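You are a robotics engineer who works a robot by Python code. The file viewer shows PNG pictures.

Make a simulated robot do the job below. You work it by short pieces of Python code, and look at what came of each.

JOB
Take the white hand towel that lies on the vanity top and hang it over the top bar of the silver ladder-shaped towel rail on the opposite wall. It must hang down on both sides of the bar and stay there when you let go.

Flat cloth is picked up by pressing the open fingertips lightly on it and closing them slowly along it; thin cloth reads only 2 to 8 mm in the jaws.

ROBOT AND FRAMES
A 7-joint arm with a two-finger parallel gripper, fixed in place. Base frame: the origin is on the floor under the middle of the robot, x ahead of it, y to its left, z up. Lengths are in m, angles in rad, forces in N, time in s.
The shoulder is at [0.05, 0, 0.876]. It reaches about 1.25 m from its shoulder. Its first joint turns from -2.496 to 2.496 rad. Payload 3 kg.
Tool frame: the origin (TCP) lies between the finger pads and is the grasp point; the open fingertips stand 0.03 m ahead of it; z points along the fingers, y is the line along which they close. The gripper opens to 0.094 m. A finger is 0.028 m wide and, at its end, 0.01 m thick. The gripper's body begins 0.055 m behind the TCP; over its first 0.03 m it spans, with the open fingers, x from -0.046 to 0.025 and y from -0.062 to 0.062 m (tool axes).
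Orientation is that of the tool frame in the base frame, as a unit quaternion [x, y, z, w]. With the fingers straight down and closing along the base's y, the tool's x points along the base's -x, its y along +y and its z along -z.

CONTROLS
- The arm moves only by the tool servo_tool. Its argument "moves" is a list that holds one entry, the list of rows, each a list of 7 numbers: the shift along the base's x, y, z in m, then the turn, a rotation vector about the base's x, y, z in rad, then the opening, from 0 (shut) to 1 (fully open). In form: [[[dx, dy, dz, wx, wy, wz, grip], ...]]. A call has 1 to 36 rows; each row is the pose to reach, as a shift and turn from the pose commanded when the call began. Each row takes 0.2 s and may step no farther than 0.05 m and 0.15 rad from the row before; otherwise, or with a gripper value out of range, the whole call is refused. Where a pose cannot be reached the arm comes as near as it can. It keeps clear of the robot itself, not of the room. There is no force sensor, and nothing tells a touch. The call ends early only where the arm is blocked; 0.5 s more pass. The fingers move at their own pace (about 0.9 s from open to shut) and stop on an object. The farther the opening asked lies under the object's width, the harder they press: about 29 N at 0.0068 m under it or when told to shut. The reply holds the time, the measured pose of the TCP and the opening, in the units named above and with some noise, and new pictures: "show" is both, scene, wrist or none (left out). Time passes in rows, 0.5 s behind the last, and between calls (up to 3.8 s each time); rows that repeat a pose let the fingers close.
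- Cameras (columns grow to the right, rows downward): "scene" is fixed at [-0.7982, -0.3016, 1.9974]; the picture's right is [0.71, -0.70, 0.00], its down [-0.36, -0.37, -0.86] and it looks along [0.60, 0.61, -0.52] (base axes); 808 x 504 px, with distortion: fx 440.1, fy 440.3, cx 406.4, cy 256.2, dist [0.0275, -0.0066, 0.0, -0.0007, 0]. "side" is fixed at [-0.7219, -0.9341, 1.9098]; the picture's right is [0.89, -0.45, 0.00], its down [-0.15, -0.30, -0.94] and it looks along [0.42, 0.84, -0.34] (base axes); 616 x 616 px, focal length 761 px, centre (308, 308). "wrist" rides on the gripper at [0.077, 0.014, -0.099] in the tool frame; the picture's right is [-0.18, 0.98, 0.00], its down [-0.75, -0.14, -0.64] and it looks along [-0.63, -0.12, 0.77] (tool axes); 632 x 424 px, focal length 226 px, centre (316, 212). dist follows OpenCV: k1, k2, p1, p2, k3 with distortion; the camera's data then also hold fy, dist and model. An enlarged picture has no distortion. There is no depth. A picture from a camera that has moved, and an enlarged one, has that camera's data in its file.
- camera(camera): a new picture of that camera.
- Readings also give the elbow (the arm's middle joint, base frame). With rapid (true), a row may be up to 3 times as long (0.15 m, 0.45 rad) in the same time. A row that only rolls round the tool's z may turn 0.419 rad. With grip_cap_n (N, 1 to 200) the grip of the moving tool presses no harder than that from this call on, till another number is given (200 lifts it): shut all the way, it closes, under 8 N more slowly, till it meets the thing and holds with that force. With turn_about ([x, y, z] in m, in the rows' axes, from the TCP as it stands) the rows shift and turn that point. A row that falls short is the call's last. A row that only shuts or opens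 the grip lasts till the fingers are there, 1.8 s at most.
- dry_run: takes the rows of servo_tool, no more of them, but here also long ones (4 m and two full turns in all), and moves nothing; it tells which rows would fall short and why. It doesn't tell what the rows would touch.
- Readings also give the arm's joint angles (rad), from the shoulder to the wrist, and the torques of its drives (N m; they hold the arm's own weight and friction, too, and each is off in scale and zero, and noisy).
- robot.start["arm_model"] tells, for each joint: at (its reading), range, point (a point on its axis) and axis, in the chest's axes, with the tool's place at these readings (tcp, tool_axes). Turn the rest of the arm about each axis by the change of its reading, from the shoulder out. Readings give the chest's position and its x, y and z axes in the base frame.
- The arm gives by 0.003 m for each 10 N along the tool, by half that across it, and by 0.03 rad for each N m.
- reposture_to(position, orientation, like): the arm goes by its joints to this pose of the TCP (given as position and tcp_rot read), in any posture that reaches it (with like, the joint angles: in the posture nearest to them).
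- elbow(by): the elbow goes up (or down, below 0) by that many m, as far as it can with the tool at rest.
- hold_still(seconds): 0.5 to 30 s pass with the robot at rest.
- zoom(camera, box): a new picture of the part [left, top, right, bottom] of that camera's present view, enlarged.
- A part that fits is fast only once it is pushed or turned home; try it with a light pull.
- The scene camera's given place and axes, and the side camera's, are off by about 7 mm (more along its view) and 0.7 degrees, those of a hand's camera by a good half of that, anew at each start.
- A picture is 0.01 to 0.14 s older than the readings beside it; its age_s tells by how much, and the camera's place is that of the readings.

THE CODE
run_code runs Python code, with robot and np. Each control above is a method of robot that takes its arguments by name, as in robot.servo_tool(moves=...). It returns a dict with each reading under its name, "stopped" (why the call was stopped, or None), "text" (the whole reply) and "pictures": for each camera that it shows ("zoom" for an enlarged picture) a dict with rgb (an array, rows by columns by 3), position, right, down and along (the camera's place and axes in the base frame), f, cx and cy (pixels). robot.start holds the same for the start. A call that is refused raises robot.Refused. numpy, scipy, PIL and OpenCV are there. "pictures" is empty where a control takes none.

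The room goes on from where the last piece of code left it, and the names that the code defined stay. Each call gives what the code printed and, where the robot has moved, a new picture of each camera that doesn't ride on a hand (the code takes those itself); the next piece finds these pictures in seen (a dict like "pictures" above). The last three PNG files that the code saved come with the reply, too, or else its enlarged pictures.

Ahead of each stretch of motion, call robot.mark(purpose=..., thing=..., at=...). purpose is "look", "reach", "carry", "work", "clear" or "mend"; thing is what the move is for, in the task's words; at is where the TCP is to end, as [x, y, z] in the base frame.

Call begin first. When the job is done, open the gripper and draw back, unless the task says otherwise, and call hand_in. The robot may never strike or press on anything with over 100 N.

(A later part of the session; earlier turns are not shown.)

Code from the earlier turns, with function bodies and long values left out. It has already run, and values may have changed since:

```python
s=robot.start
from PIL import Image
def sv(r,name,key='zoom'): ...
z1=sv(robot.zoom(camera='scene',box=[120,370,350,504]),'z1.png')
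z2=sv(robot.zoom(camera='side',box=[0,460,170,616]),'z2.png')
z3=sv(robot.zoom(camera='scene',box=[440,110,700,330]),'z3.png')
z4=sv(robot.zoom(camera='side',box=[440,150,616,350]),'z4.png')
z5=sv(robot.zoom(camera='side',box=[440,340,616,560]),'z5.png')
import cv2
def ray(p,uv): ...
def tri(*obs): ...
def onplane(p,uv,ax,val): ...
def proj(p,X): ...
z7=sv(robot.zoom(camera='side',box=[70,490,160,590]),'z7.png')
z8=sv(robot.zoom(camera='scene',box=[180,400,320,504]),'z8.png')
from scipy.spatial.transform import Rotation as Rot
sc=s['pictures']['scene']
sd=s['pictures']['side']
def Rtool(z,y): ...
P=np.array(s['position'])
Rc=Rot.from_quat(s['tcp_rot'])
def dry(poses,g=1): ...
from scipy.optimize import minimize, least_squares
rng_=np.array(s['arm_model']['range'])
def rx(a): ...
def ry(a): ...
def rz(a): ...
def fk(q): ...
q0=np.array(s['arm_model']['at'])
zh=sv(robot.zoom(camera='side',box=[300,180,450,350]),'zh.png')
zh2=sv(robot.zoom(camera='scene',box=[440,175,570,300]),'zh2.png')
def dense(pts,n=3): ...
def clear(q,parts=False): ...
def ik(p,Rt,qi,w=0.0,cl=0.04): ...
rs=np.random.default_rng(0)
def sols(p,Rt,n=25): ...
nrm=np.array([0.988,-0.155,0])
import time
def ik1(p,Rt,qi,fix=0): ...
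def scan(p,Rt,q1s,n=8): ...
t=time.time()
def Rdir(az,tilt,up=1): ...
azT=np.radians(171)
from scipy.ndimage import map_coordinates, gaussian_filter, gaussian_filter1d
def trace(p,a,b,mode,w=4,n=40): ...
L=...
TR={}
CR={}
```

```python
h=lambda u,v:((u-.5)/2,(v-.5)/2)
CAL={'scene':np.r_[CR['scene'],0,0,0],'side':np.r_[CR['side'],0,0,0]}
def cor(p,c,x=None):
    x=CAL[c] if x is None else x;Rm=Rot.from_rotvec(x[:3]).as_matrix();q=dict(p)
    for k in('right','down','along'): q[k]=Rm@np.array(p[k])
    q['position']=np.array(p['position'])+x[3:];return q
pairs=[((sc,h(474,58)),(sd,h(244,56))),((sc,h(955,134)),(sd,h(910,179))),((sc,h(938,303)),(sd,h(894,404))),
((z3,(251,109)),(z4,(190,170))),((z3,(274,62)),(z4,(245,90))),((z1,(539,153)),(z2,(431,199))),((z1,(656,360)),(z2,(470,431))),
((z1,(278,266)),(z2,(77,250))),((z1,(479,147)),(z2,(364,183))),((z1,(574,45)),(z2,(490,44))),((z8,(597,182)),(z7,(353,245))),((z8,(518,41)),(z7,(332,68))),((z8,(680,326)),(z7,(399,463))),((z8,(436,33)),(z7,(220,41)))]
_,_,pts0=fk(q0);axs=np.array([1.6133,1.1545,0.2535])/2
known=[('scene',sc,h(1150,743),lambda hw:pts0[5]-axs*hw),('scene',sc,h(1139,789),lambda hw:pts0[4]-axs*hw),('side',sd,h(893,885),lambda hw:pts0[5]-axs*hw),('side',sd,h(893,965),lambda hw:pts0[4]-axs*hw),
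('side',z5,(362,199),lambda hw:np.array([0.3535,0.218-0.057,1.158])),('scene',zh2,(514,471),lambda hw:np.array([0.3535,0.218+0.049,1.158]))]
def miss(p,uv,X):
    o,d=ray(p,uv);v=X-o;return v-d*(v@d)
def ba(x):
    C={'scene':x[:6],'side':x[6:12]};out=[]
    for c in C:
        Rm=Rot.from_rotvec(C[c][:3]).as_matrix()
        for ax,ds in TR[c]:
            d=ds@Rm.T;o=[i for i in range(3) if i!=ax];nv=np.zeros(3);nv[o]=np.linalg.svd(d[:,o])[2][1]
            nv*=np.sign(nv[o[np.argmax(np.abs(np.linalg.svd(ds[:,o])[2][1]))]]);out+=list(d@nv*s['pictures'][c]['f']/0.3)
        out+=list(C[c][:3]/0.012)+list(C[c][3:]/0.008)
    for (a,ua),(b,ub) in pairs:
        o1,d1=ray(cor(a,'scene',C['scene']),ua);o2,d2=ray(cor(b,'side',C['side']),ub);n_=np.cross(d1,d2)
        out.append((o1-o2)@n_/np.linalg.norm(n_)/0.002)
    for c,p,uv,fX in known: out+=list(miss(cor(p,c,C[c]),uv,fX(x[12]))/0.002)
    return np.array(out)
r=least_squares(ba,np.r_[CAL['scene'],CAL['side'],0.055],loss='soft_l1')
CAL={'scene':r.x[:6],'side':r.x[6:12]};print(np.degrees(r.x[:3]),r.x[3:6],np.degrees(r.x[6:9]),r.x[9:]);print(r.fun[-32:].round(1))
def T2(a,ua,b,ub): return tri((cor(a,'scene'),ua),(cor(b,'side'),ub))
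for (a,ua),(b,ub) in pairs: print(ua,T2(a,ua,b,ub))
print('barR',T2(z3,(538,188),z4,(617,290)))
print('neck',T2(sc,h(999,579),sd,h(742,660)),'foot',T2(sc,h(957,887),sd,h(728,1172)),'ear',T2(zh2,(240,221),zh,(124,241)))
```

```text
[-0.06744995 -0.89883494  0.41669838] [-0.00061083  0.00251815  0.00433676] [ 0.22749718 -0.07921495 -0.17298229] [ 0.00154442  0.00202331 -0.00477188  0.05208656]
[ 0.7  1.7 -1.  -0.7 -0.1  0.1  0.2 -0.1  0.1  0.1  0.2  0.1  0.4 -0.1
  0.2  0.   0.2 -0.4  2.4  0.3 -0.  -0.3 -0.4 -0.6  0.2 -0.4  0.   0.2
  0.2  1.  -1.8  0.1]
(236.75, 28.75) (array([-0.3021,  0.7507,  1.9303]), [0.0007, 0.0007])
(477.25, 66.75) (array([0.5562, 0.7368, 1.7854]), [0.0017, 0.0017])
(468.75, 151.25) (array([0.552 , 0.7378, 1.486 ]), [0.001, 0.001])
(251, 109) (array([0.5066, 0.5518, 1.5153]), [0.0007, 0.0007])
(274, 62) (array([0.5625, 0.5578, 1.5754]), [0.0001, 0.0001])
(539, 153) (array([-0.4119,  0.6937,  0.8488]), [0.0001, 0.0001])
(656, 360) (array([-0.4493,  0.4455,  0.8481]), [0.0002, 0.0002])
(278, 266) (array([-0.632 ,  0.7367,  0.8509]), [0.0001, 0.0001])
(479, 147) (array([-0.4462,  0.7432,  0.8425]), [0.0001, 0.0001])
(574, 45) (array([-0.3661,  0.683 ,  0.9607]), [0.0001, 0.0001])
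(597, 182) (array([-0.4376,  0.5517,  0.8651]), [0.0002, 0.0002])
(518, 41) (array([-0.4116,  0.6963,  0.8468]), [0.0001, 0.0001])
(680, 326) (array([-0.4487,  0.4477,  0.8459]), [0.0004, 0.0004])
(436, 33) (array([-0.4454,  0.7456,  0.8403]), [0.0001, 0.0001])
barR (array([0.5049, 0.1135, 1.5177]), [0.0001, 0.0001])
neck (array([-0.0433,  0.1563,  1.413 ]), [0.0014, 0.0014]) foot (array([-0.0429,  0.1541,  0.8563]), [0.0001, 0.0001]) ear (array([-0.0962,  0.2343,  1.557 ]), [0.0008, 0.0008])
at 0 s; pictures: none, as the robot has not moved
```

```python
POLE=np.array([-0.043,0.155]);HEAD=np.array([-0.025,0.185,1.56])
def clear(q,parts=False):
    p,R,pts=fk(q);X=dense(pts[1:]);r=0.06
    dz=np.maximum(X[:,2]-1.5,0)
    pole=np.sqrt(((X[:,:2]-POLE)**2).sum(1)+dz**2).min()-0.025-r
    head=np.linalg.norm(X-HEAD,axis=1).min()-0.10-r
    Y=X[:-3]
    room=min((0.74-Y[:,1]).min()-r,(0.55-Y[:,0]).min()-r)
    return (round(pole,3),round(head,3),round(room,3)) if parts else min(pole,head,room)
def best(p,Rt,n=30,show=3):
    Rm=Rt.as_matrix();out=[];p=np.array(p)
    for i in range(n):
        qi=rs.uniform(rng_[:,0],rng_[:,1])
        def f(q):
            pp,R,_=fk(q);return np.r_[(pp-p)*30,(R-Rm).ravel()*6,max(0,0.08-clear(q))]
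        r=least_squares(f,qi,bounds=(rng_[:,0],rng_[:,1]),max_nfev=120)
        if np.linalg.norm(r.fun[:12])<0.03 and not any(np.abs(r.x[:4]-g[:4]).max()<0.1 for g in out): out.append(r.x)
    out.sort(key=lambda q:-clear(q))
    for q in out[:show]: print('  ',q.round(2),[float(v) for v in clear(q,True)])
    return out
for tilt in [0,15,30,45,60,75,90]:
    tip=np.array([-0.465,0.565,0.86]) if tilt<60 else np.array([-0.48,0.565,0.845])
    Rt=Rdir(azT,np.radians(tilt));print('tilt',tilt);best(tip-0.03*Rt.as_matrix()[:,2],Rt,n=24,show=4)
```

```text
tilt 0
   [-1.61  0.33 -0.47  0.46 -0.46 -0.57  2.01] [-0.017, 0.194, 0.144]
   [-2.46  0.34  0.63  0.4   1.3   0.37 -1.31] [-0.051, 0.215, 0.144]
tilt 15
   [-1.74  0.29 -0.34  0.47 -0.73 -0.47  2.05] [-0.04, 0.156, 0.143]
   [-2.34  0.3   0.51  0.43  1.35  0.26 -1.26] [-0.07, 0.176, 0.143]
tilt 30
   [-1.86  0.27 -0.23  0.46  2.09  0.34 -0.95] [-0.057, 0.13, 0.14]
   [-2.4   0.26  0.5   0.42  1.04  0.15 -0.87] [-0.072, 0.15, 0.14]
tilt 45
   [-1.95  0.26 -0.17  0.42 -1.49 -0.24  2.58] [-0.069, 0.116, 0.135]
   [-1.71  0.24 -0.44  0.4  -1.21 -0.31  2.72] [-0.07, 0.131, 0.135]
   [-2.3   0.26  0.26  0.41 -2.23 -0.14  2.77] [-0.072, 0.121, 0.135]
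tilt 60
   [-2.46  0.28  0.28  0.35  0.13  0.18  0.46] [-0.046, 0.137, 0.129]
   [-1.42  0.24 -0.63  0.25  1.47  0.3   0.31] [-0.056, 0.156, 0.129]
   [ 1.72 -0.24  0.63 -0.25  1.47 -0.3  -2.83] [-0.056, 0.156, 0.129]
   [-1.64  0.25 -0.5   0.31 -1.75 -0.28 -2.95] [-0.059, 0.147, 0.129]
tilt 75
   [-0.04 -0.32 -0.63 -0.1  -0.36 -0.41 -2.51] [0.052, 0.232, 0.122]
   [-1.32  0.33 -0.63  0.1   0.7   0.4   0.96] [0.009, 0.208, 0.122]
   [ 1.82 -0.33  0.63 -0.1   0.7  -0.4  -2.18] [0.009, 0.208, 0.122]
   [-2.46  0.3   0.18  0.29 -0.03  0.29  0.76] [-0.032, 0.161, 0.122]
tilt 90
   [ 0.06 -0.42 -0.5  -0.04 -0.26 -0.53 -2.45] [0.064, 0.299, 0.115]
   [-1.47  0.53 -0.57 -0.08 -0.    0.63  1.2 ] [0.023, 0.335, 0.115]
   [-1.59  0.41 -0.49  0.05 -2.86 -0.52 -2.02] [0.001, 0.254, 0.115]
   [ 1.56 -0.41  0.49 -0.05 -2.86  0.52  1.12] [0.001, 0.254, 0.115]
at 0 s; pictures: none, as the robot has not moved
```

```python
for az,tilt in [(171,0),(171,10),(171,20),(171,45),(171,60),(171,70),(171,80),(171,90),(185,0),(185,10),(195,10),(155,0),(155,10)]:
    tip=np.array([-0.465,0.565,0.86]) if tilt<60 else np.array([-0.48,0.565,0.845])
    Rt=Rdir(np.radians(az),np.radians(tilt));p=tip-0.03*Rt.as_matrix()[:,2]
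    r=dry([([0.1,0.5,1.15],Rdir(np.radians(90),np.radians(60))),([-0.25,0.55,1.05],Rt),(p,Rt)])
    print(az,tilt,r['text']);best(p,Rt,n=10,show=2)
```

```text
171 0 would fall short: row 2, 3 (row 2: the arm would meet the robot's body; short by 0.013 m and 0.052 rad; no clear posture reaches the last pose from here)
   [-2.46  0.34  0.63  0.4  -1.84 -0.37  1.83] [-0.051, 0.215, 0.144]
171 10 would fall short: row 3 (row 3: the arm would meet the robot's body; short by 0.237 m and 0.0 rad; no clear posture reaches the last pose from here)
   [-1.7   0.31 -0.38  0.47 -0.64 -0.51  2.03] [-0.033, 0.167, 0.143]
171 20 would fall short: row 3 (row 3: the arm would meet the robot's body; short by 0.207 m and 0.0 rad; no clear posture reaches the last pose from here)
   [-1.78  0.28 -0.3   0.47  2.31  0.43 -1.06] [-0.047, 0.146, 0.142]
171 45 would fall short: row 3 (row 3: the arm would meet the robot's body; short by 0.167 m and 0.0 rad; no clear posture reaches the last pose from here; it does with the tool turned by [-0.314, -0.332, 0.262] rad about the base axes)
   [-1.95  0.26 -0.17  0.42 -1.49 -0.24  2.58] [-0.069, 0.116, 0.135]
   [-2.3   0.26  0.26  0.41  0.91  0.14 -0.37] [-0.072, 0.12, 0.135]
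171 60 would fall short: row 3 (row 3: the arm would meet the robot's body; short by 0.22 m and 0.0 rad; no clear posture reaches the last pose from here; it does with the tool turned by [-0.087, -0.524, 0.0] rad about the base axes)
   [ 0.3  -0.25 -0.57 -0.27 -0.38 -0.24 -2.51] [-0.034, 0.158, 0.129]
   [-2.46  0.28  0.28  0.35  0.13  0.18  0.46] [-0.046, 0.137, 0.129]
171 70 would fall short: row 3 (row 3: the arm would meet the robot's body; short by 0.267 m and 0.0 rad; no clear posture reaches the last pose from here; it does with the tool turned by [-0.035, -0.262, 0.0] rad about the base axes)
   [ 0.04 -0.28 -0.63 -0.16 -0.43 -0.35 -2.48] [0.016, 0.197, 0.125]
   [ 1.79 -0.28  0.63 -0.16  0.97 -0.34 -2.39] [-0.02, 0.179, 0.125]
171 80 would fall short: row 2, 3 (row 2: the arm would meet the robot's body; short by 0.022 m and 0.087 rad; another posture of the arm reaches the last pose)
   [-0.06 -0.37 -0.61 -0.06  2.86  0.47  0.62] [0.076, 0.27, 0.12]
   [-1.31  0.41 -0.63  0.02 -2.74 -0.48 -2.01] [0.041, 0.261, 0.12]
171 90 would fall short: row 2, 3 (row 2: the arm would meet the robot's body; short by 0.054 m and 0.227 rad; another posture of the arm reaches the last pose)
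   [ 0.06 -0.42 -0.5  -0.04 -0.26 -0.53 -2.45] [0.064, 0.299, 0.115]
   [-1.47  0.53 -0.57 -0.08 -0.    0.63  1.2 ] [0.023, 0.335, 0.115]
185 0 would fall short: row 2, 3 (row 2: the arm would meet the robot's body; short by 0.034 m and 0.175 rad; no clear posture reaches the last pose from here)
   [-1.19  0.38 -0.63  0.31 -0.72 -0.51  2.19] [0.048, 0.241, 0.095]
185 10 would fall short: row 2, 3 (row 2: the arm would meet the robot's body; short by 0.013 m and 0.07 rad; no clear posture reaches the last pose from here)
195 10 would fall short: row 2, 3 (row 2: the arm would meet the robot's body; short by 0.037 m and 0.192 rad; no clear posture reaches the last pose from here)
   [ 1.94 -0.39  0.56 -0.26 -1.14  0.46 -0.76] [0.058, 0.25, 0.058]
   [-1.2   0.39 -0.56  0.25 -1.14 -0.46  2.38] [0.058, 0.25, 0.058]
155 0 would fall short: row 2, 3 (row 2: joint 4 at its end (1 is at the shoulder); short by 0.14 m and 0.593 rad; no clear posture reaches the last pose from here)
   [-2.39  0.33  0.63  0.49 -1.4  -0.35  1.33] [-0.065, 0.205, 0.193]
   [-2.01  0.33 -0.06  0.54  2.54  0.54 -1.54] [-0.065, 0.176, 0.193]
155 10 would fall short: row 3 (row 3: the arm would meet the robot's body; short by 0.197 m and 0.0 rad; no clear posture reaches the last pose from here)
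   [-1.97  0.29 -0.25  0.55  2.77  0.5  -1.27] [-0.071, 0.152, 0.192]
   [-2.32  0.3   0.54  0.51 -1.2  -0.28  1.28] [-0.073, 0.177, 0.192]
at 0 s; pictures: scene, side
```

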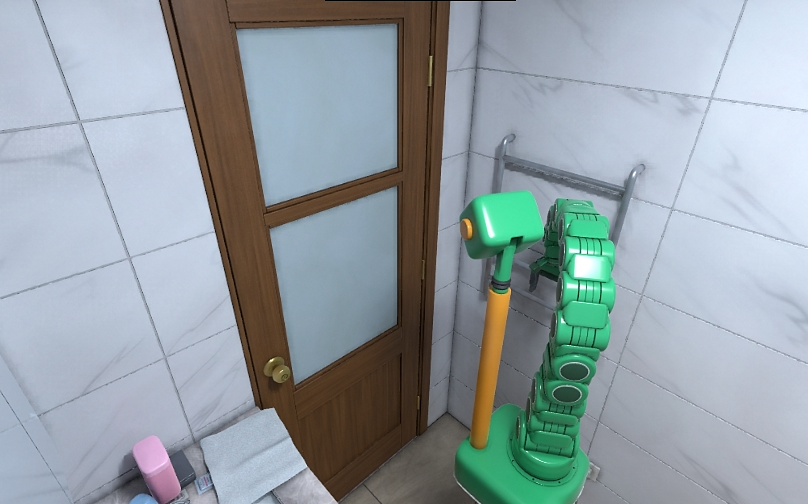

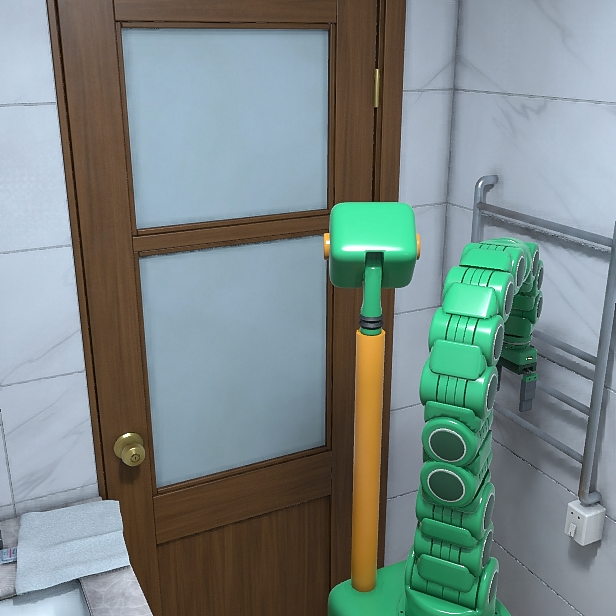

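```python
from scipy.spatial.transform import Slerp
def jac(q):
    p,R,_=fk(q);J=np.zeros((6,7))
    for i in range(7):
        d=np.zeros(7);d[i]=1e-5;p2,R2,_=fk(q+d);J[:3,i]=(p2-p)/1e-5;W=R2@R.T;J[3:,i]=np.array([W[2,1]-W[1,2],W[0,2]-W[2,0],W[1,0]-W[0,1]])/2e-5
    return p,R,J
def step(q,pt,Rt,Wt=np.ones(7)):
    q=q.copy()
    for it in range(12):
        p,R,J=jac(q);e=np.r_[pt-p,Rot.from_matrix(Rt.as_matrix()@R.T).as_rotvec()]
        if np.linalg.norm(e)<2e-4: break
        w=Wt.copy()
        for k in range(4):
            Jw=J*w;dq=w*(Jw.T@np.linalg.solve(Jw@Jw.T+1e-4*np.eye(6),e))
            bad=((q<=rng_[:,0]+1e-6)&(dq<0))|((q>=rng_[:,1]-1e-6)&(dq>0))
            if not bad.any(): break
            w[bad]=0
        q=np.clip(q+dq*min(1,0.2/np.abs(dq).max()),rng_[:,0],rng_[:,1])
    return q,np.linalg.norm(e)
def interp(poses,p0,R0,dp=0.04,dr=0.12):
    out=[]
    for p,R in poses:
        p=np.array(p,float);n=int(np.ceil(max(np.linalg.norm(p-p0)/dp,(R*R0.inv()).magnitude()/dr,1)))
        sl=Slerp([0,1],Rot.concatenate([R0,R]))
        out+=[(p0+(p-p0)*t,sl(t)) for t in np.arange(1,n+1)/n];p0,R0=p,R
    return out
def emu(path,q,Wt=np.ones(7),pr=True):
    Q=[]
    for i,(p,R) in enumerate(path):
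        q,e=step(q,np.array(p),R,Wt);Q.append(q)
        if pr: print(i+1,np.round(p,2),q.round(2),[float(v) for v in clear(q,True)],round(e,3))
    return Q
Rt=Rdir(azT,np.radians(20));p=np.array([-0.465,0.565,0.86])-0.03*Rt.as_matrix()[:,2]
path=interp([([0.1,0.5,1.15],Rdir(np.radians(90),np.radians(60))),([-0.25,0.55,1.05],Rt),(p,Rt)],P,Rc,0.05,0.15)
print(dry(path[:36])['text']);Q=emu(path,q0)
```

```text
would fall short: row 21, 22, 23, 24, 25 (row 21: the arm would meet the robot's body; short by 0.034 m and 0.0 rad; no clear posture reaches the last pose from here)
1 [0.32 0.25 1.18] [-0.7  -0.05 -0.01  0.48  0.08  0.45  0.68] [0.086, 0.029, 0.169] 0.0
2 [0.29 0.29 1.18] [-0.78 -0.06 -0.03  0.49  0.16  0.42  0.73] [0.077, 0.016, 0.2] 0.0
3 [0.26 0.32 1.17] [-0.87 -0.07 -0.04  0.5   0.23  0.39  0.79] [0.065, 0.0, 0.232] 0.0
4 [0.23 0.36 1.17] [-0.97 -0.07 -0.06  0.51  0.3   0.36  0.84] [0.051, -0.015, 0.263] 0.0
5 [0.19 0.39 1.16] [-1.07 -0.07 -0.08  0.52  0.37  0.33  0.9 ] [0.036, -0.03, 0.295] 0.0
6 [0.16 0.43 1.16] [-1.17 -0.06 -0.09  0.53  0.43  0.29  0.95] [0.018, -0.045, 0.31] 0.0
7 [0.13 0.46 1.15] [-1.27 -0.05 -0.11  0.53  0.49  0.26  1.  ] [0.001, -0.059, 0.284] 0.0
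8 [0.1  0.5  1.15] [-1.36 -0.04 -0.12  0.53  0.54  0.22  1.05] [-0.016, -0.07, 0.258] 0.0
9 [0.07 0.5  1.14] [-1.42 -0.03 -0.04  0.55  0.51  0.19  0.95] [0.012, -0.05, 0.259] 0.0
10 [0.04 0.51 1.13] [-1.46 -0.03  0.04  0.56  0.47  0.15  0.85] [0.042, -0.023, 0.258] 0.0
11 [0.   0.51 1.12] [-1.5  -0.02  0.12  0.57  0.42  0.12  0.75] [0.073, 0.008, 0.255] 0.0
12 [-0.03  0.52  1.11] [-1.53 -0.01  0.21  0.58  0.36  0.1   0.64] [0.096, 0.042, 0.249] 0.0
13 [-0.06  0.52  1.1 ] [-1.56  0.    0.29  0.58  0.28  0.08  0.53] [0.095, 0.078, 0.242] 0.0
14 [-0.09  0.53  1.1 ] [-1.59  0.02  0.37  0.58  0.21  0.07  0.43] [0.087, 0.112, 0.232] 0.0
15 [-0.12  0.53  1.09] [-1.64  0.04  0.45  0.58  0.13  0.08  0.32] [0.077, 0.143, 0.219] 0.0
16 [-0.15  0.54  1.08] [-1.71  0.06  0.52  0.56  0.05  0.09  0.22] [0.067, 0.162, 0.205] 0.0
17 [-0.19  0.54  1.07] [-1.8   0.08  0.59  0.54 -0.02  0.11  0.12] [0.058, 0.169, 0.189] 0.0
18 [-0.22  0.55  1.06] [-1.9   0.1   0.63  0.51  0.07  0.15 -0.09] [0.046, 0.166, 0.172] 0.0
19 [-0.25  0.55  1.05] [-2.    0.13  0.63  0.48  0.23  0.19 -0.32] [0.03, 0.158, 0.153] 0.0
20 [-0.28  0.55  1.02] [-2.06  0.15  0.63  0.48  0.35  0.17 -0.45] [0.014, 0.154, 0.151] 0.0
21 [-0.31  0.55  0.99] [-2.12  0.17  0.63  0.47  0.49  0.16 -0.6 ] [-0.004, 0.152, 0.149] 0.0
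22 [-0.34  0.56  0.96] [-2.2   0.19  0.63  0.46  0.65  0.16 -0.75] [-0.024, 0.152, 0.147] 0.0
23 [-0.37  0.56  0.93] [-2.28  0.22  0.63  0.45  0.8   0.17 -0.88] [-0.046, 0.155, 0.146] 0.0
24 [-0.41  0.56  0.9 ] [-2.37  0.24  0.63  0.43  0.94  0.18 -0.98] [-0.068, 0.161, 0.144] 0.0
25 [-0.44  0.56  0.87] [-2.46  0.27  0.62  0.41  1.06  0.2  -1.05] [-0.07, 0.172, 0.142] 0.0
at 0 s; pictures: scene, side
```

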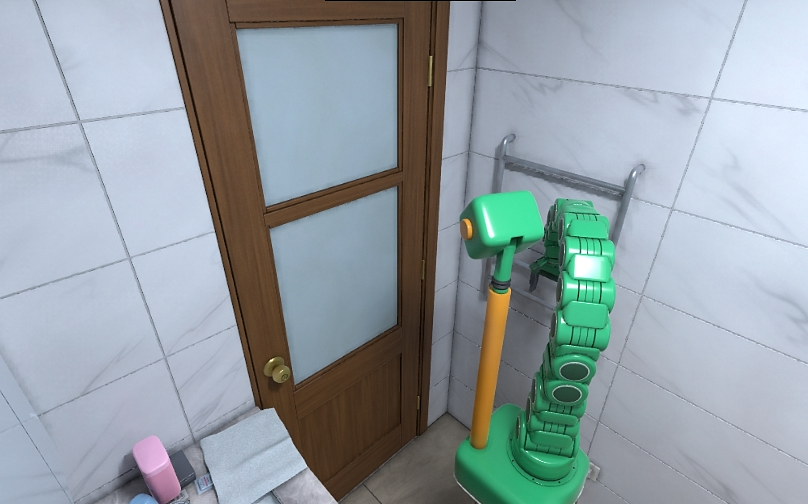

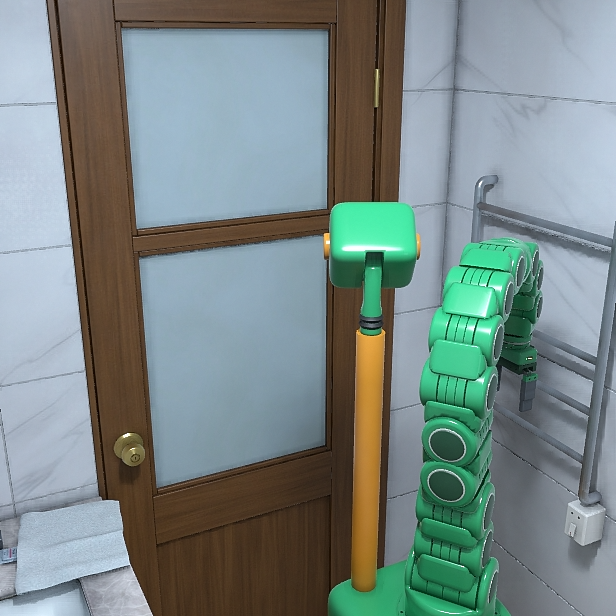

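```python
def fam(p,Rt,seed,q3s=(-0.62,-0.55,-0.48,-0.4),n=6):
    out=[]
    for q3 in q3s:
        for i in range(n):
            qi=np.array(seed)+rs.normal(size=7)*[.2,.08,0,.1,1.2,.2,1.2];qi[2]=q3
            q,e=ik1(np.array(p),Rt,qi,fix=2)
            if e<0.01: out.append(q)
    out.sort(key=lambda q:-clear(q));return out
for az in [171,178,185,192,200]:
  for tilt in [0,8,16,25,35,50,65]:
    tip=np.array([-0.465,0.565,0.855]);Rt=Rdir(np.radians(az),np.radians(tilt));p=tip-0.03*Rt.as_matrix()[:,2]
    o=fam(p,Rt,[-1.3,0.38,-0.6,0.3,-0.7,-0.5,2.1],n=4)
    if o: print(az,tilt,o[0].round(2),[float(v) for v in clear(o[0],True)])
    else: print(az,tilt,None)
```

```text
171 0 [-1.6   0.34 -0.48  0.46 -0.45 -0.57  2.01] [-0.015, 0.197, 0.144]
171 8 [-1.68  0.31 -0.4   0.47 -0.61 -0.52  2.01] [-0.029, 0.175, 0.144]
171 16 [-1.71  0.29 -0.4   0.47 -0.68 -0.47  2.1 ] [-0.043, 0.158, 0.143]
171 25 [-1.72  0.27 -0.4   0.46 -0.79 -0.41  2.22] [-0.057, 0.145, 0.141]
171 35 [-1.74  0.25 -0.4   0.44 -0.97 -0.35  2.41] [-0.067, 0.135, 0.139]
171 50 [-1.75  0.24 -0.4   0.39 -1.41 -0.28  2.85] [-0.071, 0.13, 0.134]
171 65 [-1.41  0.23 -0.62  0.23  1.31  0.32  0.44] [-0.054, 0.153, 0.127]
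178 0 [-1.34  0.34 -0.62  0.38 -0.49 -0.54  2.12] [0.01, 0.214, 0.121]
178 8 [-1.53  0.32 -0.48  0.42 -0.69 -0.52  2.1 ] [-0.009, 0.188, 0.121]
178 16 [-1.62  0.31 -0.4   0.43 -0.85 -0.47  2.13] [-0.023, 0.168, 0.121]
178 25 [-1.65  0.28 -0.4   0.42 -0.96 -0.42  2.25] [-0.037, 0.153, 0.121]
178 35 [-1.67  0.27 -0.4   0.41 -1.12 -0.36  2.44] [-0.049, 0.142, 0.12]
178 50 [-1.7   0.26 -0.4   0.36 -1.51 -0.3   2.83] [-0.058, 0.135, 0.119]
178 65 [-1.49  0.26 -0.55  0.25 -1.91 -0.33 -2.84] [-0.046, 0.153, 0.118]
185 0 [-1.2   0.38 -0.62  0.31 -0.74 -0.51  2.18] [0.05, 0.244, 0.095]
185 8 [-1.25  0.34 -0.62  0.33 -0.75 -0.49  2.25] [0.024, 0.214, 0.096]
185 16 [-1.29  0.31 -0.62  0.33 -0.81 -0.47  2.34] [0.003, 0.192, 0.096]
185 25 [-1.32  0.28 -0.62  0.33 -0.91 -0.43  2.46] [-0.015, 0.175, 0.097]
185 35 [-1.52  0.28 -0.48  0.35 -1.2  -0.39  2.52] [-0.03, 0.156, 0.099]
185 50 [-1.33  0.25 -0.62  0.26 -1.44 -0.35  2.99] [-0.036, 0.159, 0.102]
185 65 [-1.3   0.28 -0.62  0.17 -1.97 -0.36 -2.8 ] [-0.016, 0.173, 0.107]
192 0 [-1.06  0.45 -0.62  0.23 -1.05 -0.46  2.32] [0.072, 0.3, 0.068]
192 8 [-1.11  0.39 -0.62  0.25 -1.03 -0.45  2.36] [0.067, 0.257, 0.069]
192 16 [-1.16  0.35 -0.62  0.26 -1.05 -0.44  2.44] [0.046, 0.227, 0.07]
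192 25 [-1.2   0.32 -0.62  0.26 -1.13 -0.42  2.54] [0.024, 0.202, 0.073]
192 35 [-1.23  0.29 -0.62  0.25 -1.27 -0.39  2.7 ] [0.006, 0.186, 0.077]
192 50 [-1.38  0.28 -0.55  0.25 -1.62 -0.37  2.94] [-0.015, 0.168, 0.085]
192 65 None
200 0 [-1.22  0.47 -0.48  0.22 -1.3  -0.49  2.37] [0.056, 0.312, 0.038]
200 8 [-1.26  0.43 -0.48  0.23 -1.32 -0.48  2.41] [0.051, 0.278, 0.039]
200 16 [-1.29  0.4  -0.48  0.24 -1.36 -0.46  2.46] [0.047, 0.249, 0.041]
200 25 [-1.21  0.37 -0.55  0.21 -1.43 -0.43  2.62] [0.057, 0.237, 0.045]
200 35 [-1.11  0.37 -0.62  0.16 -1.6  -0.4   2.87] [0.061, 0.238, 0.052]
200 50 [-1.31  0.32 -0.55  0.19 -1.8  -0.39  2.99] [0.017, 0.195, 0.066]
200 65 None
at 0 s; pictures: none, as the robot has not moved
```

```python
def Rtop(az=171,lean_y=0,lean_x=0):
    a=np.radians(az);c=np.array([np.cos(a),np.sin(a),0]);t=np.array([np.sin(a),-np.cos(a),0])
    z=np.array([0,0,-1.])-t*np.tan(np.radians(lean_y))+c*np.tan(np.radians(lean_x))
    return Rtool(z,c)
for ly in [0,5,10,15]:
  for lx in [0,5]:
    for dz in [0,0.08,0.2]:
        Rt=Rtop(171,ly,lx);p=np.array([-0.462,0.575,0.843+dz])-0.03*Rt.as_matrix()[:,2]
        o=fam(p,Rt,[-1.4,0.45,-0.6,0.0,0.3,0.5,1.1],q3s=(-0.625,-0.58,-0.53,-0.48),n=3)
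        print(ly,lx,dz,*( [o[0].round(2),[float(v) for v in clear(o[0],True)]] if o else [None]))
```

```text
0 0 0 [-1.42  0.51 -0.58 -0.06  0.04  0.62  1.18] [0.03, 0.328, 0.105]
0 0 0.08 [-1.48  0.49 -0.53 -0.1   0.11  0.68  1.17] [0.022, 0.311, 0.105]
0 0 0.2 None
0 5 0 [-1.32  0.49 -0.62 -0.04  0.15  0.57  1.18] [0.044, 0.314, 0.108]
0 5 0.08 [-1.36  0.46 -0.58 -0.08  0.22  0.62  1.18] [0.038, 0.295, 0.108]
0 5 0.2 None
5 0 0 [-1.48  0.52 -0.53 -0.08  0.09  0.64  1.15] [0.022, 0.334, 0.086]
5 0 0.08 None
5 0 0.2 None
5 5 0 [-1.37  0.5  -0.58 -0.06  0.17  0.59  1.16] [0.038, 0.327, 0.089]
5 5 0.08 [-1.42  0.47 -0.53 -0.08 -2.86 -0.64 -1.98] [0.031, 0.301, 0.089]
5 5 0.2 None
10 0 0 [-1.54  0.55 -0.48 -0.11  0.1   0.68  1.13] [0.014, 0.342, 0.067]
10 0 0.08 None
10 0 0.2 None
10 5 0 [-1.42  0.52 -0.53 -0.07  0.2   0.62  1.14] [0.03, 0.337, 0.07]
10 5 0.08 None
10 5 0.2 None
15 0 0 None
15 0 0.08 None
15 0 0.2 None
15 5 0 [-1.49  0.56 -0.48 -0.12  0.19  0.68  1.13] [0.02, 0.346, 0.051]
15 5 0.08 None
15 5 0.2 None
at 0 s; pictures: none, as the robot has not moved
```

```python
GP=np.array([[sx,sy,z] for sx in(-0.046,0.025) for sy in(-0.062,0.062) for z in(-0.055,-0.11)]+[[sx,sy,0.03] for sx in(-.014,.014) for sy in(-.057,.057)]+[[0.10,0.014+d,-0.10] for d in(-.025,.025)])
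KNOB=np.array([-0.366,0.705,0.961])
def cl_all(q):
    p,R,pts=fk(q);X=dense(pts[1:-1],2);X=np.r_[X,[pts[-2],pts[-2]+0.04*R[:,2]]];G=p+GP@R.T
    A=np.r_[X,G];r=np.r_[np.full(len(X),0.06),np.zeros(len(G))]
    dz=np.maximum(A[:,2]-1.5,0)
    pole=np.sqrt(((A[:,:2]-POLE)**2).sum(1)+dz**2)-0.025-r
    head=np.linalg.norm(A-HEAD,axis=1)-0.095-r
    door=0.735-A[:,1]-r
    rail=np.where(A[:,2]<1.62,0.49,0.555)-A[:,0]-r
    knob=np.linalg.norm(A-KNOB,axis=1)-0.04-r
    van=np.linalg.norm(np.maximum(np.c_[A[:,0]+0.445,A[:,2]-0.845],0),axis=1)-r
    van=np.where(A[:,1]>-0.5,van,1)
    return np.array([pole.min(),head.min(),door.min(),rail.min(),knob.min(),van.min()])
def plan(qa,qb,N=12,marg=np.array([0.07,0.05,0.08,0.06,0.06,0.05]),init=None,wj=np.array([1,3,2,4,.6,2,.5])):
    Q0=np.linspace(qa,qb,N+2) if init is None else init
    def f(x):
        Q=np.r_[[qa],x.reshape(N,7),[qb]];Pp=np.array([fk(q)[0] for q in Q])
        return np.r_[(np.diff(Q,axis=0)*wj).ravel()*0.5,(np.diff(Q,2,axis=0)*wj).ravel(),np.diff(Pp,axis=0).ravel()*2,np.diff(Pp,2,axis=0).ravel()*6,np.concatenate([np.maximum(marg-cl_all(q),0) for q in Q[1:-1]])*8]
    lo=np.tile(rng_[:,0]+0.01,N);hi=np.tile(rng_[:,1]-0.01,N)
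    r=least_squares(f,np.clip(Q0[1:-1].ravel(),lo+1e-4,hi-1e-4),bounds=(lo,hi),max_nfev=25)
    return np.r_[[qa],r.x.reshape(N,7),[qb]]
def show(Q):
    for q in Q:
        p,R,_=fk(q);print(q.round(2),p.round(3),R[:,2].round(2),cl_all(q).round(3))
Rpre=Rtop(171,0,8);ppre=np.array([-0.45,0.572,0.95])
o=fam(ppre,Rpre,[-1.4,0.45,-0.6,0.0,0.3,0.5,1.1],q3s=(-0.6,),n=4);o=[q for q in o if q[5]>0];qpre=o[0]
t=time.time();Q1=plan(q0,qpre);print(time.time()-t);show(Q1)
def poses(Q): return [(fk(q)[0],Rot.from_matrix(fk(q)[1])) for q in Q]
print(dry(poses(Q1[1:])+[([-0.462,0.575,0.873],Rtop())])['text'])
```

```text
13.001935482025146
[-0.62 -0.04 -0.    0.46  0.01  0.47  0.62] [0.354 0.219 1.189] [ 0.  0. -1.] [0.094 0.046 0.454 0.076 0.719 0.448]
[-0.67  0.03 -0.06  0.46  0.16  0.54  0.65] [0.303 0.251 1.119] [-0.33 -0.19 -0.93] [0.078 0.043 0.387 0.063 0.719 0.448]
[-0.74  0.1  -0.14  0.45  0.31  0.59  0.68] [0.249 0.281 1.055] [-0.52 -0.4  -0.75] [0.071 0.061 0.31  0.071 0.658 0.448]
[-0.82  0.17 -0.23  0.44  0.46  0.62  0.7 ] [0.192 0.308 0.996] [-0.58 -0.58 -0.57] [0.072 0.096 0.232 0.107 0.576 0.448]
[-0.9   0.22 -0.32  0.42  0.6   0.65  0.73] [0.131 0.33  0.941] [-0.56 -0.72 -0.42] [0.075 0.14  0.171 0.17  0.492 0.448]
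[-0.97  0.27 -0.4   0.4   0.73  0.66  0.76] [0.067 0.349 0.892] [-0.47 -0.82 -0.33] [0.075 0.174 0.127 0.251 0.414 0.448]
[-1.02  0.3  -0.48  0.36  0.84  0.67  0.79] [0.001 0.364 0.851] [-0.36 -0.88 -0.31] [0.071 0.198 0.097 0.309 0.344 0.392]
[-1.05  0.33 -0.54  0.31  0.92  0.67  0.82] [-0.068  0.377  0.822] [-0.24 -0.91 -0.33] [0.068 0.217 0.08  0.308 0.279 0.312]
[-1.07  0.35 -0.59  0.25  0.96  0.67  0.85] [-0.137  0.39   0.812] [-0.12 -0.91 -0.4 ] [0.065 0.231 0.071 0.308 0.189 0.239]
[-1.09  0.36 -0.61  0.18  0.95  0.67  0.89] [-0.205  0.408  0.822] [-0.02 -0.86 -0.52] [0.063 0.24  0.069 0.308 0.11  0.174]
[-1.11  0.37 -0.62  0.12  0.92  0.66  0.93] [-0.27   0.438  0.849] [ 0.01 -0.75 -0.67] [0.063 0.247 0.07  0.309 0.055 0.117]
[-1.13  0.38 -0.62  0.06  0.86  0.63  0.97] [-0.332  0.478  0.883] [-0.04 -0.56 -0.82] [0.062 0.249 0.079 0.312 0.05  0.056]
[-1.18  0.38 -0.61  0.02  0.73  0.59  1.03] [-0.392  0.524  0.918] [-0.12 -0.32 -0.94] [0.055 0.247 0.088 0.319 0.058 0.044]
[-1.29  0.37 -0.6  -0.    0.48  0.54  1.11] [-0.45   0.572  0.95 ] [-0.14  0.02 -0.99] [0.036 0.239 0.105 0.335 0.065 0.081]
every row is in reach
at 0 s; pictures: scene, side
```

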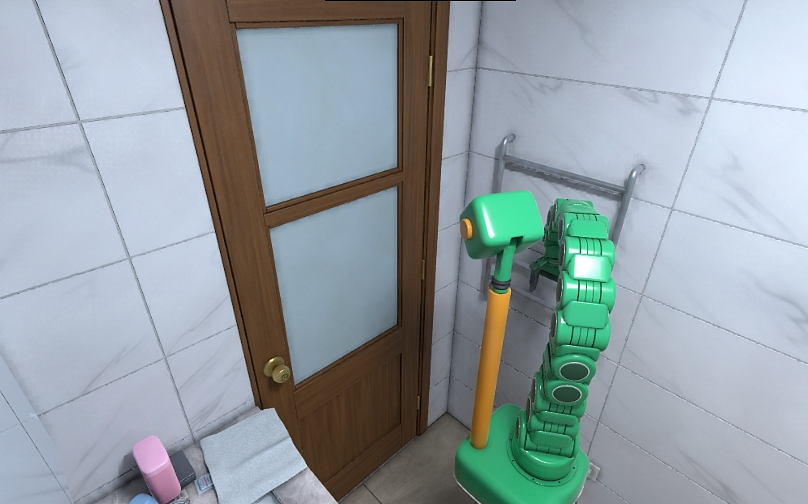

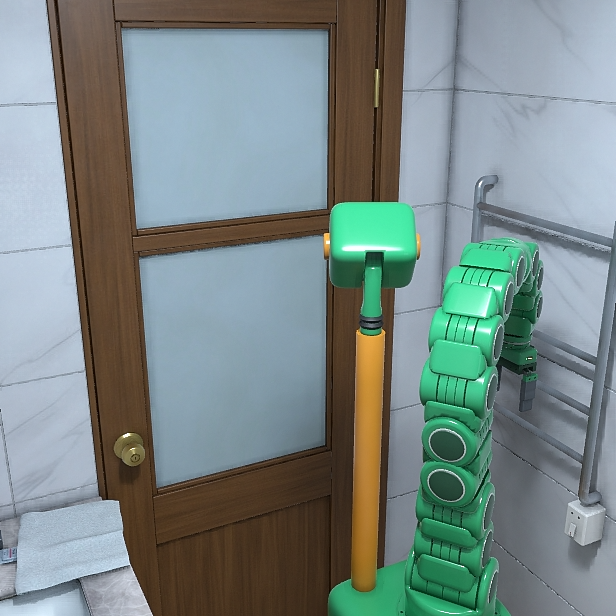

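```python
def plan(qa,qb,N=12,marg=np.array([0.06,0.04,0.08,0.06,0.06,0.07]),init=None,wj=np.array([1,3,2,4,.6,2,.5]),wo=2.0,extra=None,nf=25):
    Q0=np.linspace(qa,qb,N+2) if init is None else init
    def f(x):
        Q=np.r_[[qa],x.reshape(N,7),[qb]];F=[fk(q) for q in Q];Pp=np.array([a[0] for a in F]);Z=np.array([a[1][:,2] for a in F])
        e=np.concatenate([extra(q,a) for q,a in zip(Q[1:-1],F[1:-1])]) if extra else []
        return np.r_[(np.diff(Q,axis=0)*wj).ravel()*0.5,(np.diff(Q,2,axis=0)*wj).ravel(),np.diff(Pp,axis=0).ravel()*3,np.diff(Pp,2,axis=0).ravel()*6,np.diff(Z,axis=0).ravel()*wo,np.concatenate([np.maximum(marg-cl_all(q),0) for q in Q[1:-1]])*10,e]
    lo=np.tile(rng_[:,0]+0.01,N);hi=np.tile(rng_[:,1]-0.01,N)
    r=least_squares(f,np.clip(Q0[1:-1].ravel(),lo+1e-4,hi-1e-4),bounds=(lo,hi),max_nfev=nf)
    return np.r_[[qa],r.x.reshape(N,7),[qb]]
Q1b=plan(q0,qpre,init=Q1,extra=lambda q,a:np.r_[a[1][:2,2]*0.5,max(0,0.95-a[0][2])*3]);show(Q1b)
print(dry(poses(Q1b[1:])+[([-0.462,0.575,0.873],Rtop())])['text'])
def manifold(q,steps=25,ds=0.06):
    p,R,_=fk(q);Rt=Rot.from_matrix(R);out=[q]
    for sg in(1,-1):
        qq=q.copy();prev=None
        for i in range(steps):
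            nv=np.linalg.svd(jac(qq)[2])[2][6]
            nv=nv*(sg*np.sign(nv[0]) if prev is None else np.sign(nv@prev));prev=nv
            qn=qq+nv*ds
            if (qn<rng_[:,0]).any() or (qn>rng_[:,1]).any(): break
            qq,e=step(qn,p,Rt)
            if cl_all(qq)[0]<-0.02: break
            out.append(qq)
    return np.array(out)
for q in Q1b:
    M=manifold(q);print(len(M),M[:,0].min().round(2),M[:,0].max().round(2),np.array([cl_all(m) for m in M]).min(0).round(3))
```

```text
[-0.62 -0.04 -0.    0.46  0.01  0.47  0.62] [0.354 0.219 1.189] [ 0.  0. -1.] [0.094 0.046 0.454 0.076 0.719 0.448]
[-0.7   0.01 -0.03  0.4   0.11  0.51  0.8 ] [0.359 0.303 1.198] [-0.06 -0.   -1.  ] [0.081 0.034 0.368 0.059 0.719 0.448]
[-0.73  0.06 -0.09  0.34  0.24  0.55  0.97] [0.353 0.383 1.207] [-0.1  -0.01 -0.99] [0.07  0.03  0.285 0.057 0.719 0.448]
[-0.69  0.09 -0.18  0.28  0.43  0.59  1.14] [0.329 0.456 1.216] [-0.12 -0.01 -0.99] [0.064 0.034 0.212 0.077 0.704 0.448]
[-0.6   0.11 -0.28  0.23  0.64  0.63  1.3 ] [0.286 0.517 1.224] [-0.12 -0.01 -0.99] [0.059 0.041 0.148 0.12  0.659 0.448]
[-0.48  0.11 -0.38  0.17  0.87  0.66  1.44] [0.227 0.565 1.228] [-0.12  0.   -0.99] [0.057 0.052 0.103 0.18  0.598 0.448]
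[-0.37  0.1  -0.46  0.1   1.1   0.67  1.54] [0.153 0.599 1.227] [-0.12  0.02 -0.99] [0.054 0.061 0.071 0.254 0.527 0.448]
[-0.29  0.1  -0.51  0.04  1.28  0.67  1.59] [0.065 0.617 1.221] [-0.12  0.02 -0.99] [0.052 0.068 0.057 0.326 0.436 0.448]
[-0.31  0.11 -0.55 -0.02  1.35  0.67  1.52] [-0.033  0.612  1.207] [-0.11  0.   -0.99] [0.054 0.079 0.05  0.319 0.333 0.448]
[-0.44  0.15 -0.58 -0.06  1.27  0.67  1.32] [-0.126  0.596  1.181] [-0.09 -0.02 -1.  ] [0.058 0.098 0.06  0.305 0.241 0.409]
[-0.64  0.21 -0.61 -0.07  1.09  0.66  1.17] [-0.212  0.588  1.14 ] [-0.1  -0.02 -0.99] [0.059 0.131 0.075 0.297 0.163 0.322]
[-0.87  0.27 -0.62 -0.06  0.87  0.63  1.11] [-0.292  0.586  1.087] [-0.11 -0.03 -0.99] [0.058 0.172 0.084 0.299 0.096 0.237]
[-1.08  0.33 -0.62 -0.03  0.67  0.59  1.1 ] [-0.371  0.582  1.021] [-0.13 -0.02 -0.99] [0.05  0.211 0.09  0.311 0.081 0.154]
[-1.29  0.37 -0.6  -0.    0.48  0.54  1.11] [-0.45   0.572  0.95 ] [-0.14  0.02 -0.99] [0.036 0.239 0.105 0.335 0.065 0.081]
would fall short: row 9, 10, 11, 12, 13, 14 (row 9: the arm would meet the robot's body; short by 0.094 m and 0.436 rad; another posture of the arm reaches the last pose)
39 -1.22 -0.34 [-0.016 -0.039  0.454  0.076  0.719  0.448]
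41 -1.41 -0.29 [-0.018 -0.023  0.368  0.059  0.719  0.448]
48 -1.53 0.02 [-0.017  0.004  0.285  0.057  0.675  0.448]
43 -1.56 -0.05 [0.021 0.029 0.212 0.077 0.702 0.448]
38 -1.52 -0.12 [0.046 0.041 0.148 0.12  0.659 0.448]
32 -1.44 -0.23 [0.044 0.04  0.103 0.18  0.598 0.448]
29 -1.36 -0.24 [0.041 0.028 0.071 0.254 0.527 0.448]
29 -1.3 -0.21 [0.019 0.01  0.057 0.302 0.436 0.448]
28 -1.27 -0.31 [-0.012 -0.005  0.05   0.297  0.333  0.448]
9 -0.47 -0.39 [-0.02   0.051  0.06   0.296  0.241  0.409]
9 -0.67 -0.62 [-0.014  0.079  0.075  0.284  0.163  0.322]
11 -1.0 -0.87 [-0.019  0.104  0.084  0.288  0.096  0.237]
10 -1.26 -1.07 [-0.018  0.139  0.09   0.305  0.081  0.154]
10 -1.47 -1.26 [-0.013  0.18   0.105  0.326  0.065  0.081]
at 0 s; pictures: scene, side
```

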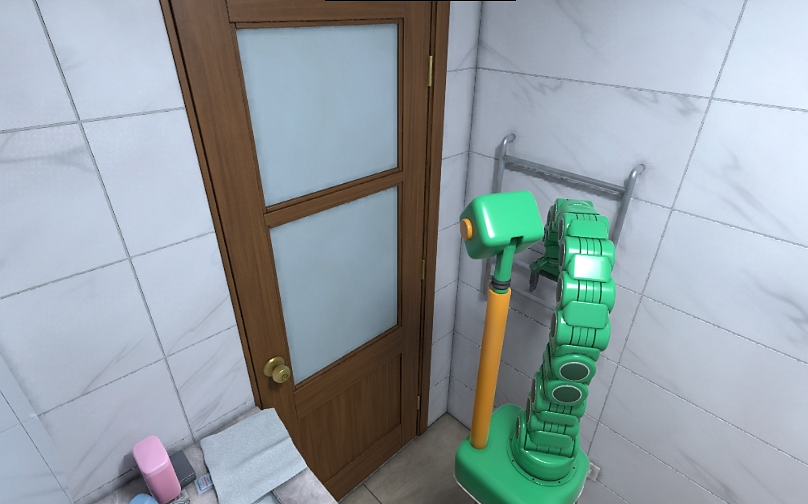

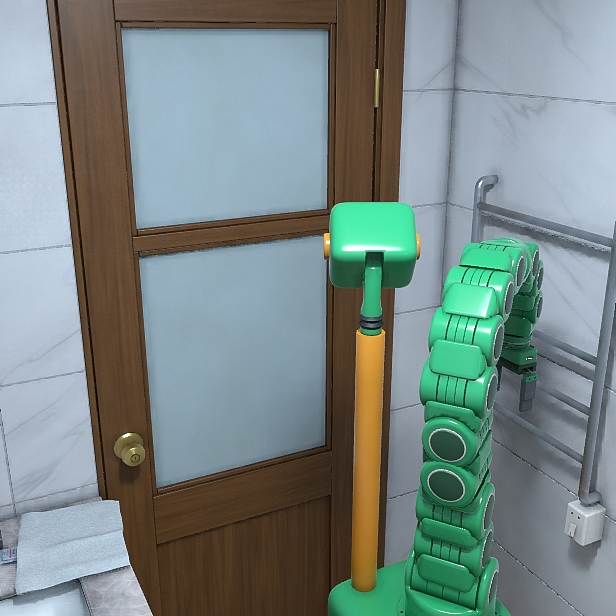

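```python
from scipy.interpolate import CubicSpline
def curve(keys,dp=0.045,dr=0.13,ease=0.0):
    Pk=np.array([k[0] for k in keys],float);Qk=np.array([k[1].as_quat() for k in keys])
    for i in range(1,len(Qk)):
        if Qk[i]@Qk[i-1]<0: Qk[i]*=-1
    d=[max(np.linalg.norm(Pk[i+1]-Pk[i])/dp,(keys[i+1][1]*keys[i][1].inv()).magnitude()/dr) for i in range(len(keys)-1)]
    u=np.r_[0,np.cumsum(d)];cp=CubicSpline(u,Pk,bc_type='natural');cq=CubicSpline(u,Qk,bc_type='natural')
    uu=np.linspace(0,u[-1],600);pp=cp(uu);RR=Rot.from_quat(cq(uu))
    ss=np.r_[0,np.cumsum(np.maximum(np.linalg.norm(np.diff(pp,axis=0),axis=1)/dp,(RR[1:]*RR[:-1].inv()).magnitude()/dr))]
    n=int(np.ceil(ss[-1]));w=np.ones(n)
    if ease: w=np.r_[0.35,0.7,np.ones(max(n-2,0)),0.7,0.35]
    ut=np.interp(np.cumsum(w)/w.sum()*ss[-1],ss,uu)
    return [(cp(t),Rot.from_quat(cq(t))) for t in ut]
def Rl(az,lx,ly):
    a=np.radians(az);return Rtool([np.tan(np.radians(lx)),np.tan(np.radians(ly)),-1],[np.cos(a),np.sin(a),0])
res={}
for ym,zm,ly in [(0.58,0.98,0),(0.55,0.95,-10),(0.53,0.95,-20),(0.50,0.95,-30),(0.53,1.02,-20),(0.48,1.0,-35),(0.55,0.88,-10),(0.5,0.88,-25),(0.45,0.92,-40)]:
    keys=[(P,Rc),([0.25,0.22+(ym-0.22)*0.68,1.19+(zm-1.19)*0.6],Rl(112,-8,ly*0.6)),([0.02,ym,zm],Rl(135,-10,ly)),([-0.25,(ym+0.57)/2,(zm+0.95)/2],Rl(158,-8,ly*0.6)),(ppre,Rpre)]
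    path=curve(keys,ease=1);r=dry(path+[([-0.462,0.575,0.873],Rtop())]);Q=emu(path,q0,pr=False);res[(ym,zm,ly)]=path
    print(ym,zm,ly,len(path),r['text'],np.array([cl_all(q) for q in Q]).min(0).round(3),Q[-1].round(2))
```

```text
0.58 0.98 0 26 would fall short: row 18, 19, 20, 21, 22, 23, 24, 25, 26, 27 (row 18: the arm would meet the robot's body; short by 0.004 m and 0.0 rad; another posture of the arm reaches the last pose) [-0.074  0.031  0.074  0.079  0.054  0.081] [-1.89  0.29 -0.27  0.22  0.45  0.41  0.79]
0.55 0.95 -10 26 would fall short: row 17, 18, 19, 20, 21, 22, 23, 24, 25, 26, 27 (row 17: the arm would meet the robot's body; short by 0.008 m and 0.017 rad; another posture of the arm reaches the last pose) [-0.07   0.027  0.084  0.079  0.05   0.081] [-1.88  0.29 -0.28  0.22  0.46  0.41  0.79]
0.53 0.95 -20 25 would fall short: row 16, 17, 18, 19, 20, 21, 22, 23, 24, 25, 26 (row 16: the arm would meet the robot's body; short by 0.043 m and 0.07 rad; another posture of the arm reaches the last pose) [-0.063  0.023  0.071  0.079  0.05   0.081] [-1.84  0.29 -0.31  0.21  0.49  0.42  0.8 ]
0.5 0.95 -30 25 would fall short: row 15, 16, 17, 18, 19, 20, 21, 22, 23, 24, 25, 26 (row 15: the arm would meet the robot's body; short by 0.008 m and 0.017 rad; another posture of the arm reaches the last pose) [-0.058  0.019  0.069  0.079  0.054  0.081] [-1.82  0.29 -0.32  0.21  0.51  0.42  0.8 ]
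0.53 1.02 -20 25 would fall short: row 15, 16, 17, 18, 19, 20, 21, 22, 23, 24, 25, 26 (row 15: the arm would meet the robot's body; short by 0.021 m and 0.035 rad; another posture of the arm reaches the last pose) [-0.063  0.019  0.071  0.079  0.062  0.081] [-1.79  0.29 -0.34  0.2   0.52  0.42  0.81]
0.48 1.0 -35 24 would fall short: row 15, 16, 17, 18, 19, 20, 21, 22, 23, 24, 25 (row 15: the arm would meet the robot's body; short by 0.048 m and 0.07 rad; another posture of the arm reaches the last pose) [-0.057  0.015  0.072  0.079  0.064  0.081] [-1.78  0.29 -0.34  0.2   0.53  0.42  0.81]
0.55 0.88 -10 26 would fall short: row 16, 17, 18, 19, 20, 21, 22, 23, 24, 25, 26, 27 (row 16: the arm would meet the robot's body; short by 0.005 m and 0.0 rad; another posture of the arm reaches the last pose) [-0.069  0.031  0.084  0.079  0.041  0.073] [-1.92  0.29 -0.25  0.23  0.43  0.41  0.79]
0.5 0.88 -25 26 would fall short: row 16, 17, 18, 19, 20, 21, 22, 23, 24, 25, 26, 27 (row 16: the arm would meet the robot's body; short by 0.009 m and 0.017 rad; another posture of the arm reaches the last pose) [-0.064  0.025  0.083  0.079  0.049  0.071] [-1.88  0.29 -0.28  0.22  0.46  0.41  0.79]
0.45 0.92 -40 25 would fall short: row 15, 16, 17, 18, 19, 20, 21, 22, 23, 24, 25, 26 (row 15: the arm would meet the robot's body; short by 0.01 m and 0.017 rad; another posture of the arm reaches the last pose) [-0.059  0.018  0.077  0.079  0.061  0.077] [-1.84  0.29 -0.3   0.21  0.49  0.41  0.8 ]
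at 0 s; pictures: scene, side
```

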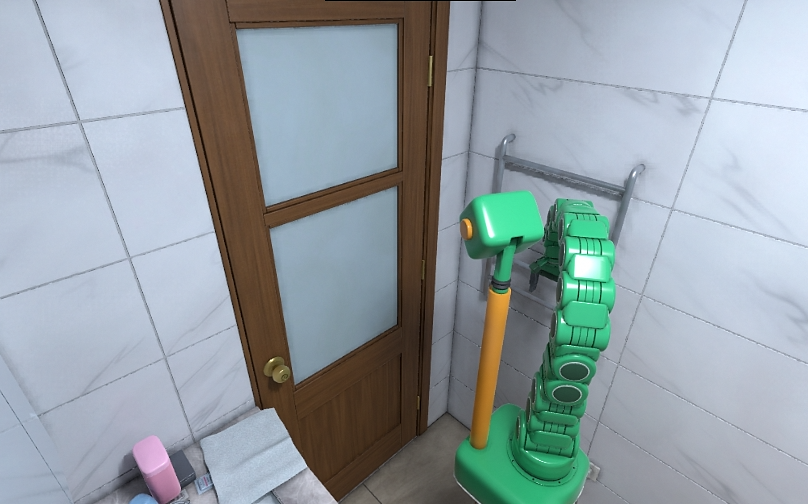

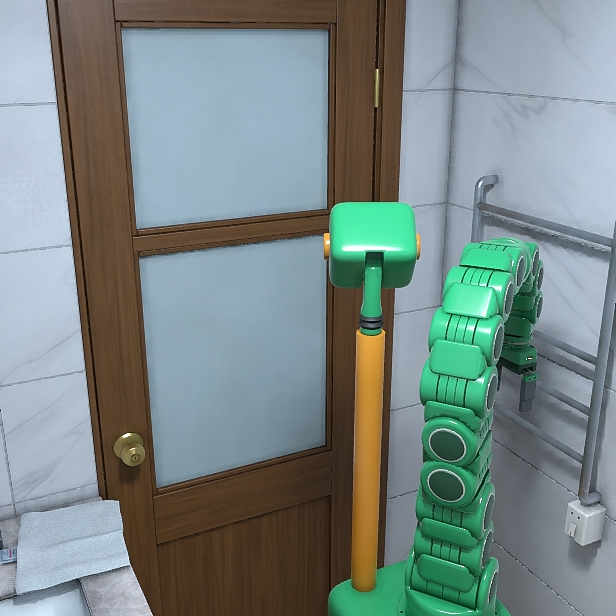

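```python
fails=[18,17,16,15,15,15,16,16,15]
for Wt in [np.ones(7),1/np.array([1,3,2,4,1,3,1.])**.5,1/np.array([1,3,2,4,1,3,1.])]:
    print('W',Wt.round(2))
    for (k,path),fr in zip(res.items(),fails):
        Q=emu(path[:fr],q0,Wt,pr=False);print(k,[float(cl_all(q)[0].round(3)) for q in Q[-3:]],Q[-1].round(2))
    pa=curve(poses(Q1));Q=emu(pa,q0,Wt,pr=False);print('Q1',np.array([cl_all(q)[0] for q in Q]).round(3),Q[-1].round(2))
print(len(pa),dry(pa+[([-0.462,0.575,0.873],Rtop())])['text'])
```

```text
W [1. 1. 1. 1. 1. 1. 1.]
(0.58, 0.98, 0) [-0.017, -0.031, -0.044] [-1.71  0.18 -0.12  0.4   0.42  0.34  0.58]
(0.55, 0.95, -10) [-0.003, -0.015, -0.028] [-1.65  0.19 -0.11  0.39  0.41  0.38  0.58]
(0.53, 0.95, -20) [0.005, -0.006, -0.017] [-1.59  0.21 -0.14  0.37  0.43  0.45  0.58]
(0.5, 0.95, -30) [0.016, 0.007, -0.003] [-1.53  0.22 -0.14  0.36  0.41  0.51  0.57]
(0.53, 1.02, -20) [0.006, -0.005, -0.015] [-1.51  0.19 -0.15  0.35  0.44  0.51  0.6 ]
(0.48, 1.0, -35) [0.003, -0.006, -0.016] [-1.56  0.21 -0.17  0.33  0.46  0.57  0.58]
(0.55, 0.88, -10) [0.018, 0.006, -0.006] [-1.61  0.22 -0.07  0.42  0.35  0.33  0.56]
(0.5, 0.88, -25) [0.016, 0.006, -0.006] [-1.6   0.24 -0.1   0.4   0.37  0.42  0.56]
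(0.45, 0.92, -40) [0.015, 0.005, -0.005] [-1.57  0.24 -0.13  0.37  0.39  0.53  0.53]
Q1 [ 0.092  0.091  0.089  0.087  0.085  0.086  0.085  0.082  0.077  0.071
  0.064  0.057  0.048  0.039  0.029  0.019  0.008 -0.    -0.008 -0.014
 -0.019 -0.023 -0.026 -0.03  -0.034 -0.037 -0.04  -0.042] [-1.73  0.29 -0.38  0.19  0.56  0.43  0.82]
W [1.   0.58 0.71 0.5  1.   0.58 1.  ]
(0.58, 0.98, 0) [-0.017, -0.03, -0.043] [-1.72  0.18 -0.11  0.4   0.4   0.34  0.59]
(0.55, 0.95, -10) [-0.002, -0.014, -0.027] [-1.66  0.2  -0.1   0.39  0.39  0.38  0.59]
(0.53, 0.95, -20) [0.006, -0.005, -0.016] [-1.61  0.21 -0.12  0.37  0.4   0.45  0.59]
(0.5, 0.95, -30) [0.016, 0.007, -0.004] [-1.55  0.22 -0.12  0.36  0.37  0.51  0.58]
(0.53, 1.02, -20) [0.007, -0.003, -0.014] [-1.53  0.19 -0.13  0.35  0.4   0.51  0.61]
(0.48, 1.0, -35) [0.004, -0.005, -0.015] [-1.59  0.22 -0.14  0.34  0.42  0.56  0.59]
(0.55, 0.88, -10) [0.018, 0.006, -0.006] [-1.61  0.22 -0.06  0.42  0.34  0.33  0.57]
(0.5, 0.88, -25) [0.016, 0.006, -0.005] [-1.61  0.24 -0.09  0.4   0.35  0.42  0.57]
(0.45, 0.92, -40) [0.015, 0.005, -0.005] [-1.59  0.24 -0.11  0.38  0.36  0.53  0.54]
Q1 [ 0.092  0.091  0.09   0.088  0.087  0.087  0.085  0.081  0.076  0.07
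  0.062  0.054  0.045  0.034  0.023  0.011  0.001 -0.01  -0.019 -0.026
 -0.032 -0.036 -0.04  -0.042 -0.046 -0.05  -0.054 -0.056] [-1.84  0.29 -0.31  0.21  0.49  0.41  0.8 ]
W [1.   0.33 0.5  0.25 1.   0.33 1.  ]
(0.58, 0.98, 0) [-0.016, -0.029, -0.042] [-1.74  0.18 -0.09  0.4   0.37  0.33  0.6 ]
(0.55, 0.95, -10) [-0.001, -0.013, -0.025] [-1.67  0.2  -0.08  0.39  0.36  0.38  0.6 ]
(0.53, 0.95, -20) [0.006, -0.005, -0.016] [-1.64  0.21 -0.09  0.37  0.36  0.44  0.61]
(0.5, 0.95, -30) [0.016, 0.006, -0.004] [-1.58  0.23 -0.09  0.36  0.33  0.51  0.6 ]
(0.53, 1.02, -20) [0.009, -0.002, -0.012] [-1.57  0.19 -0.1   0.35  0.35  0.5   0.63]
(0.48, 1.0, -35) [0.005, -0.005, -0.016] [-1.62  0.22 -0.1   0.34  0.37  0.56  0.61]
(0.55, 0.88, -10) [0.018, 0.007, -0.006] [-1.62  0.22 -0.06  0.42  0.33  0.33  0.57]
(0.5, 0.88, -25) [0.016, 0.005, -0.006] [-1.62  0.24 -0.07  0.4   0.32  0.42  0.58]
(0.45, 0.92, -40) [0.014, 0.004, -0.006] [-1.62  0.24 -0.08  0.38  0.32  0.52  0.55]
Q1 [ 0.093  0.091  0.09   0.089  0.088  0.087  0.085  0.08   0.075  0.068
  0.06   0.051  0.04   0.028  0.016  0.003 -0.008 -0.019 -0.03  -0.038
 -0.045 -0.05  -0.054 -0.056 -0.058 -0.062 -0.066 -0.07 ] [-1.97  0.29 -0.22  0.23  0.39  0.4   0.79]
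28 every row is in reach
at 0 s; pictures: scene, side
```

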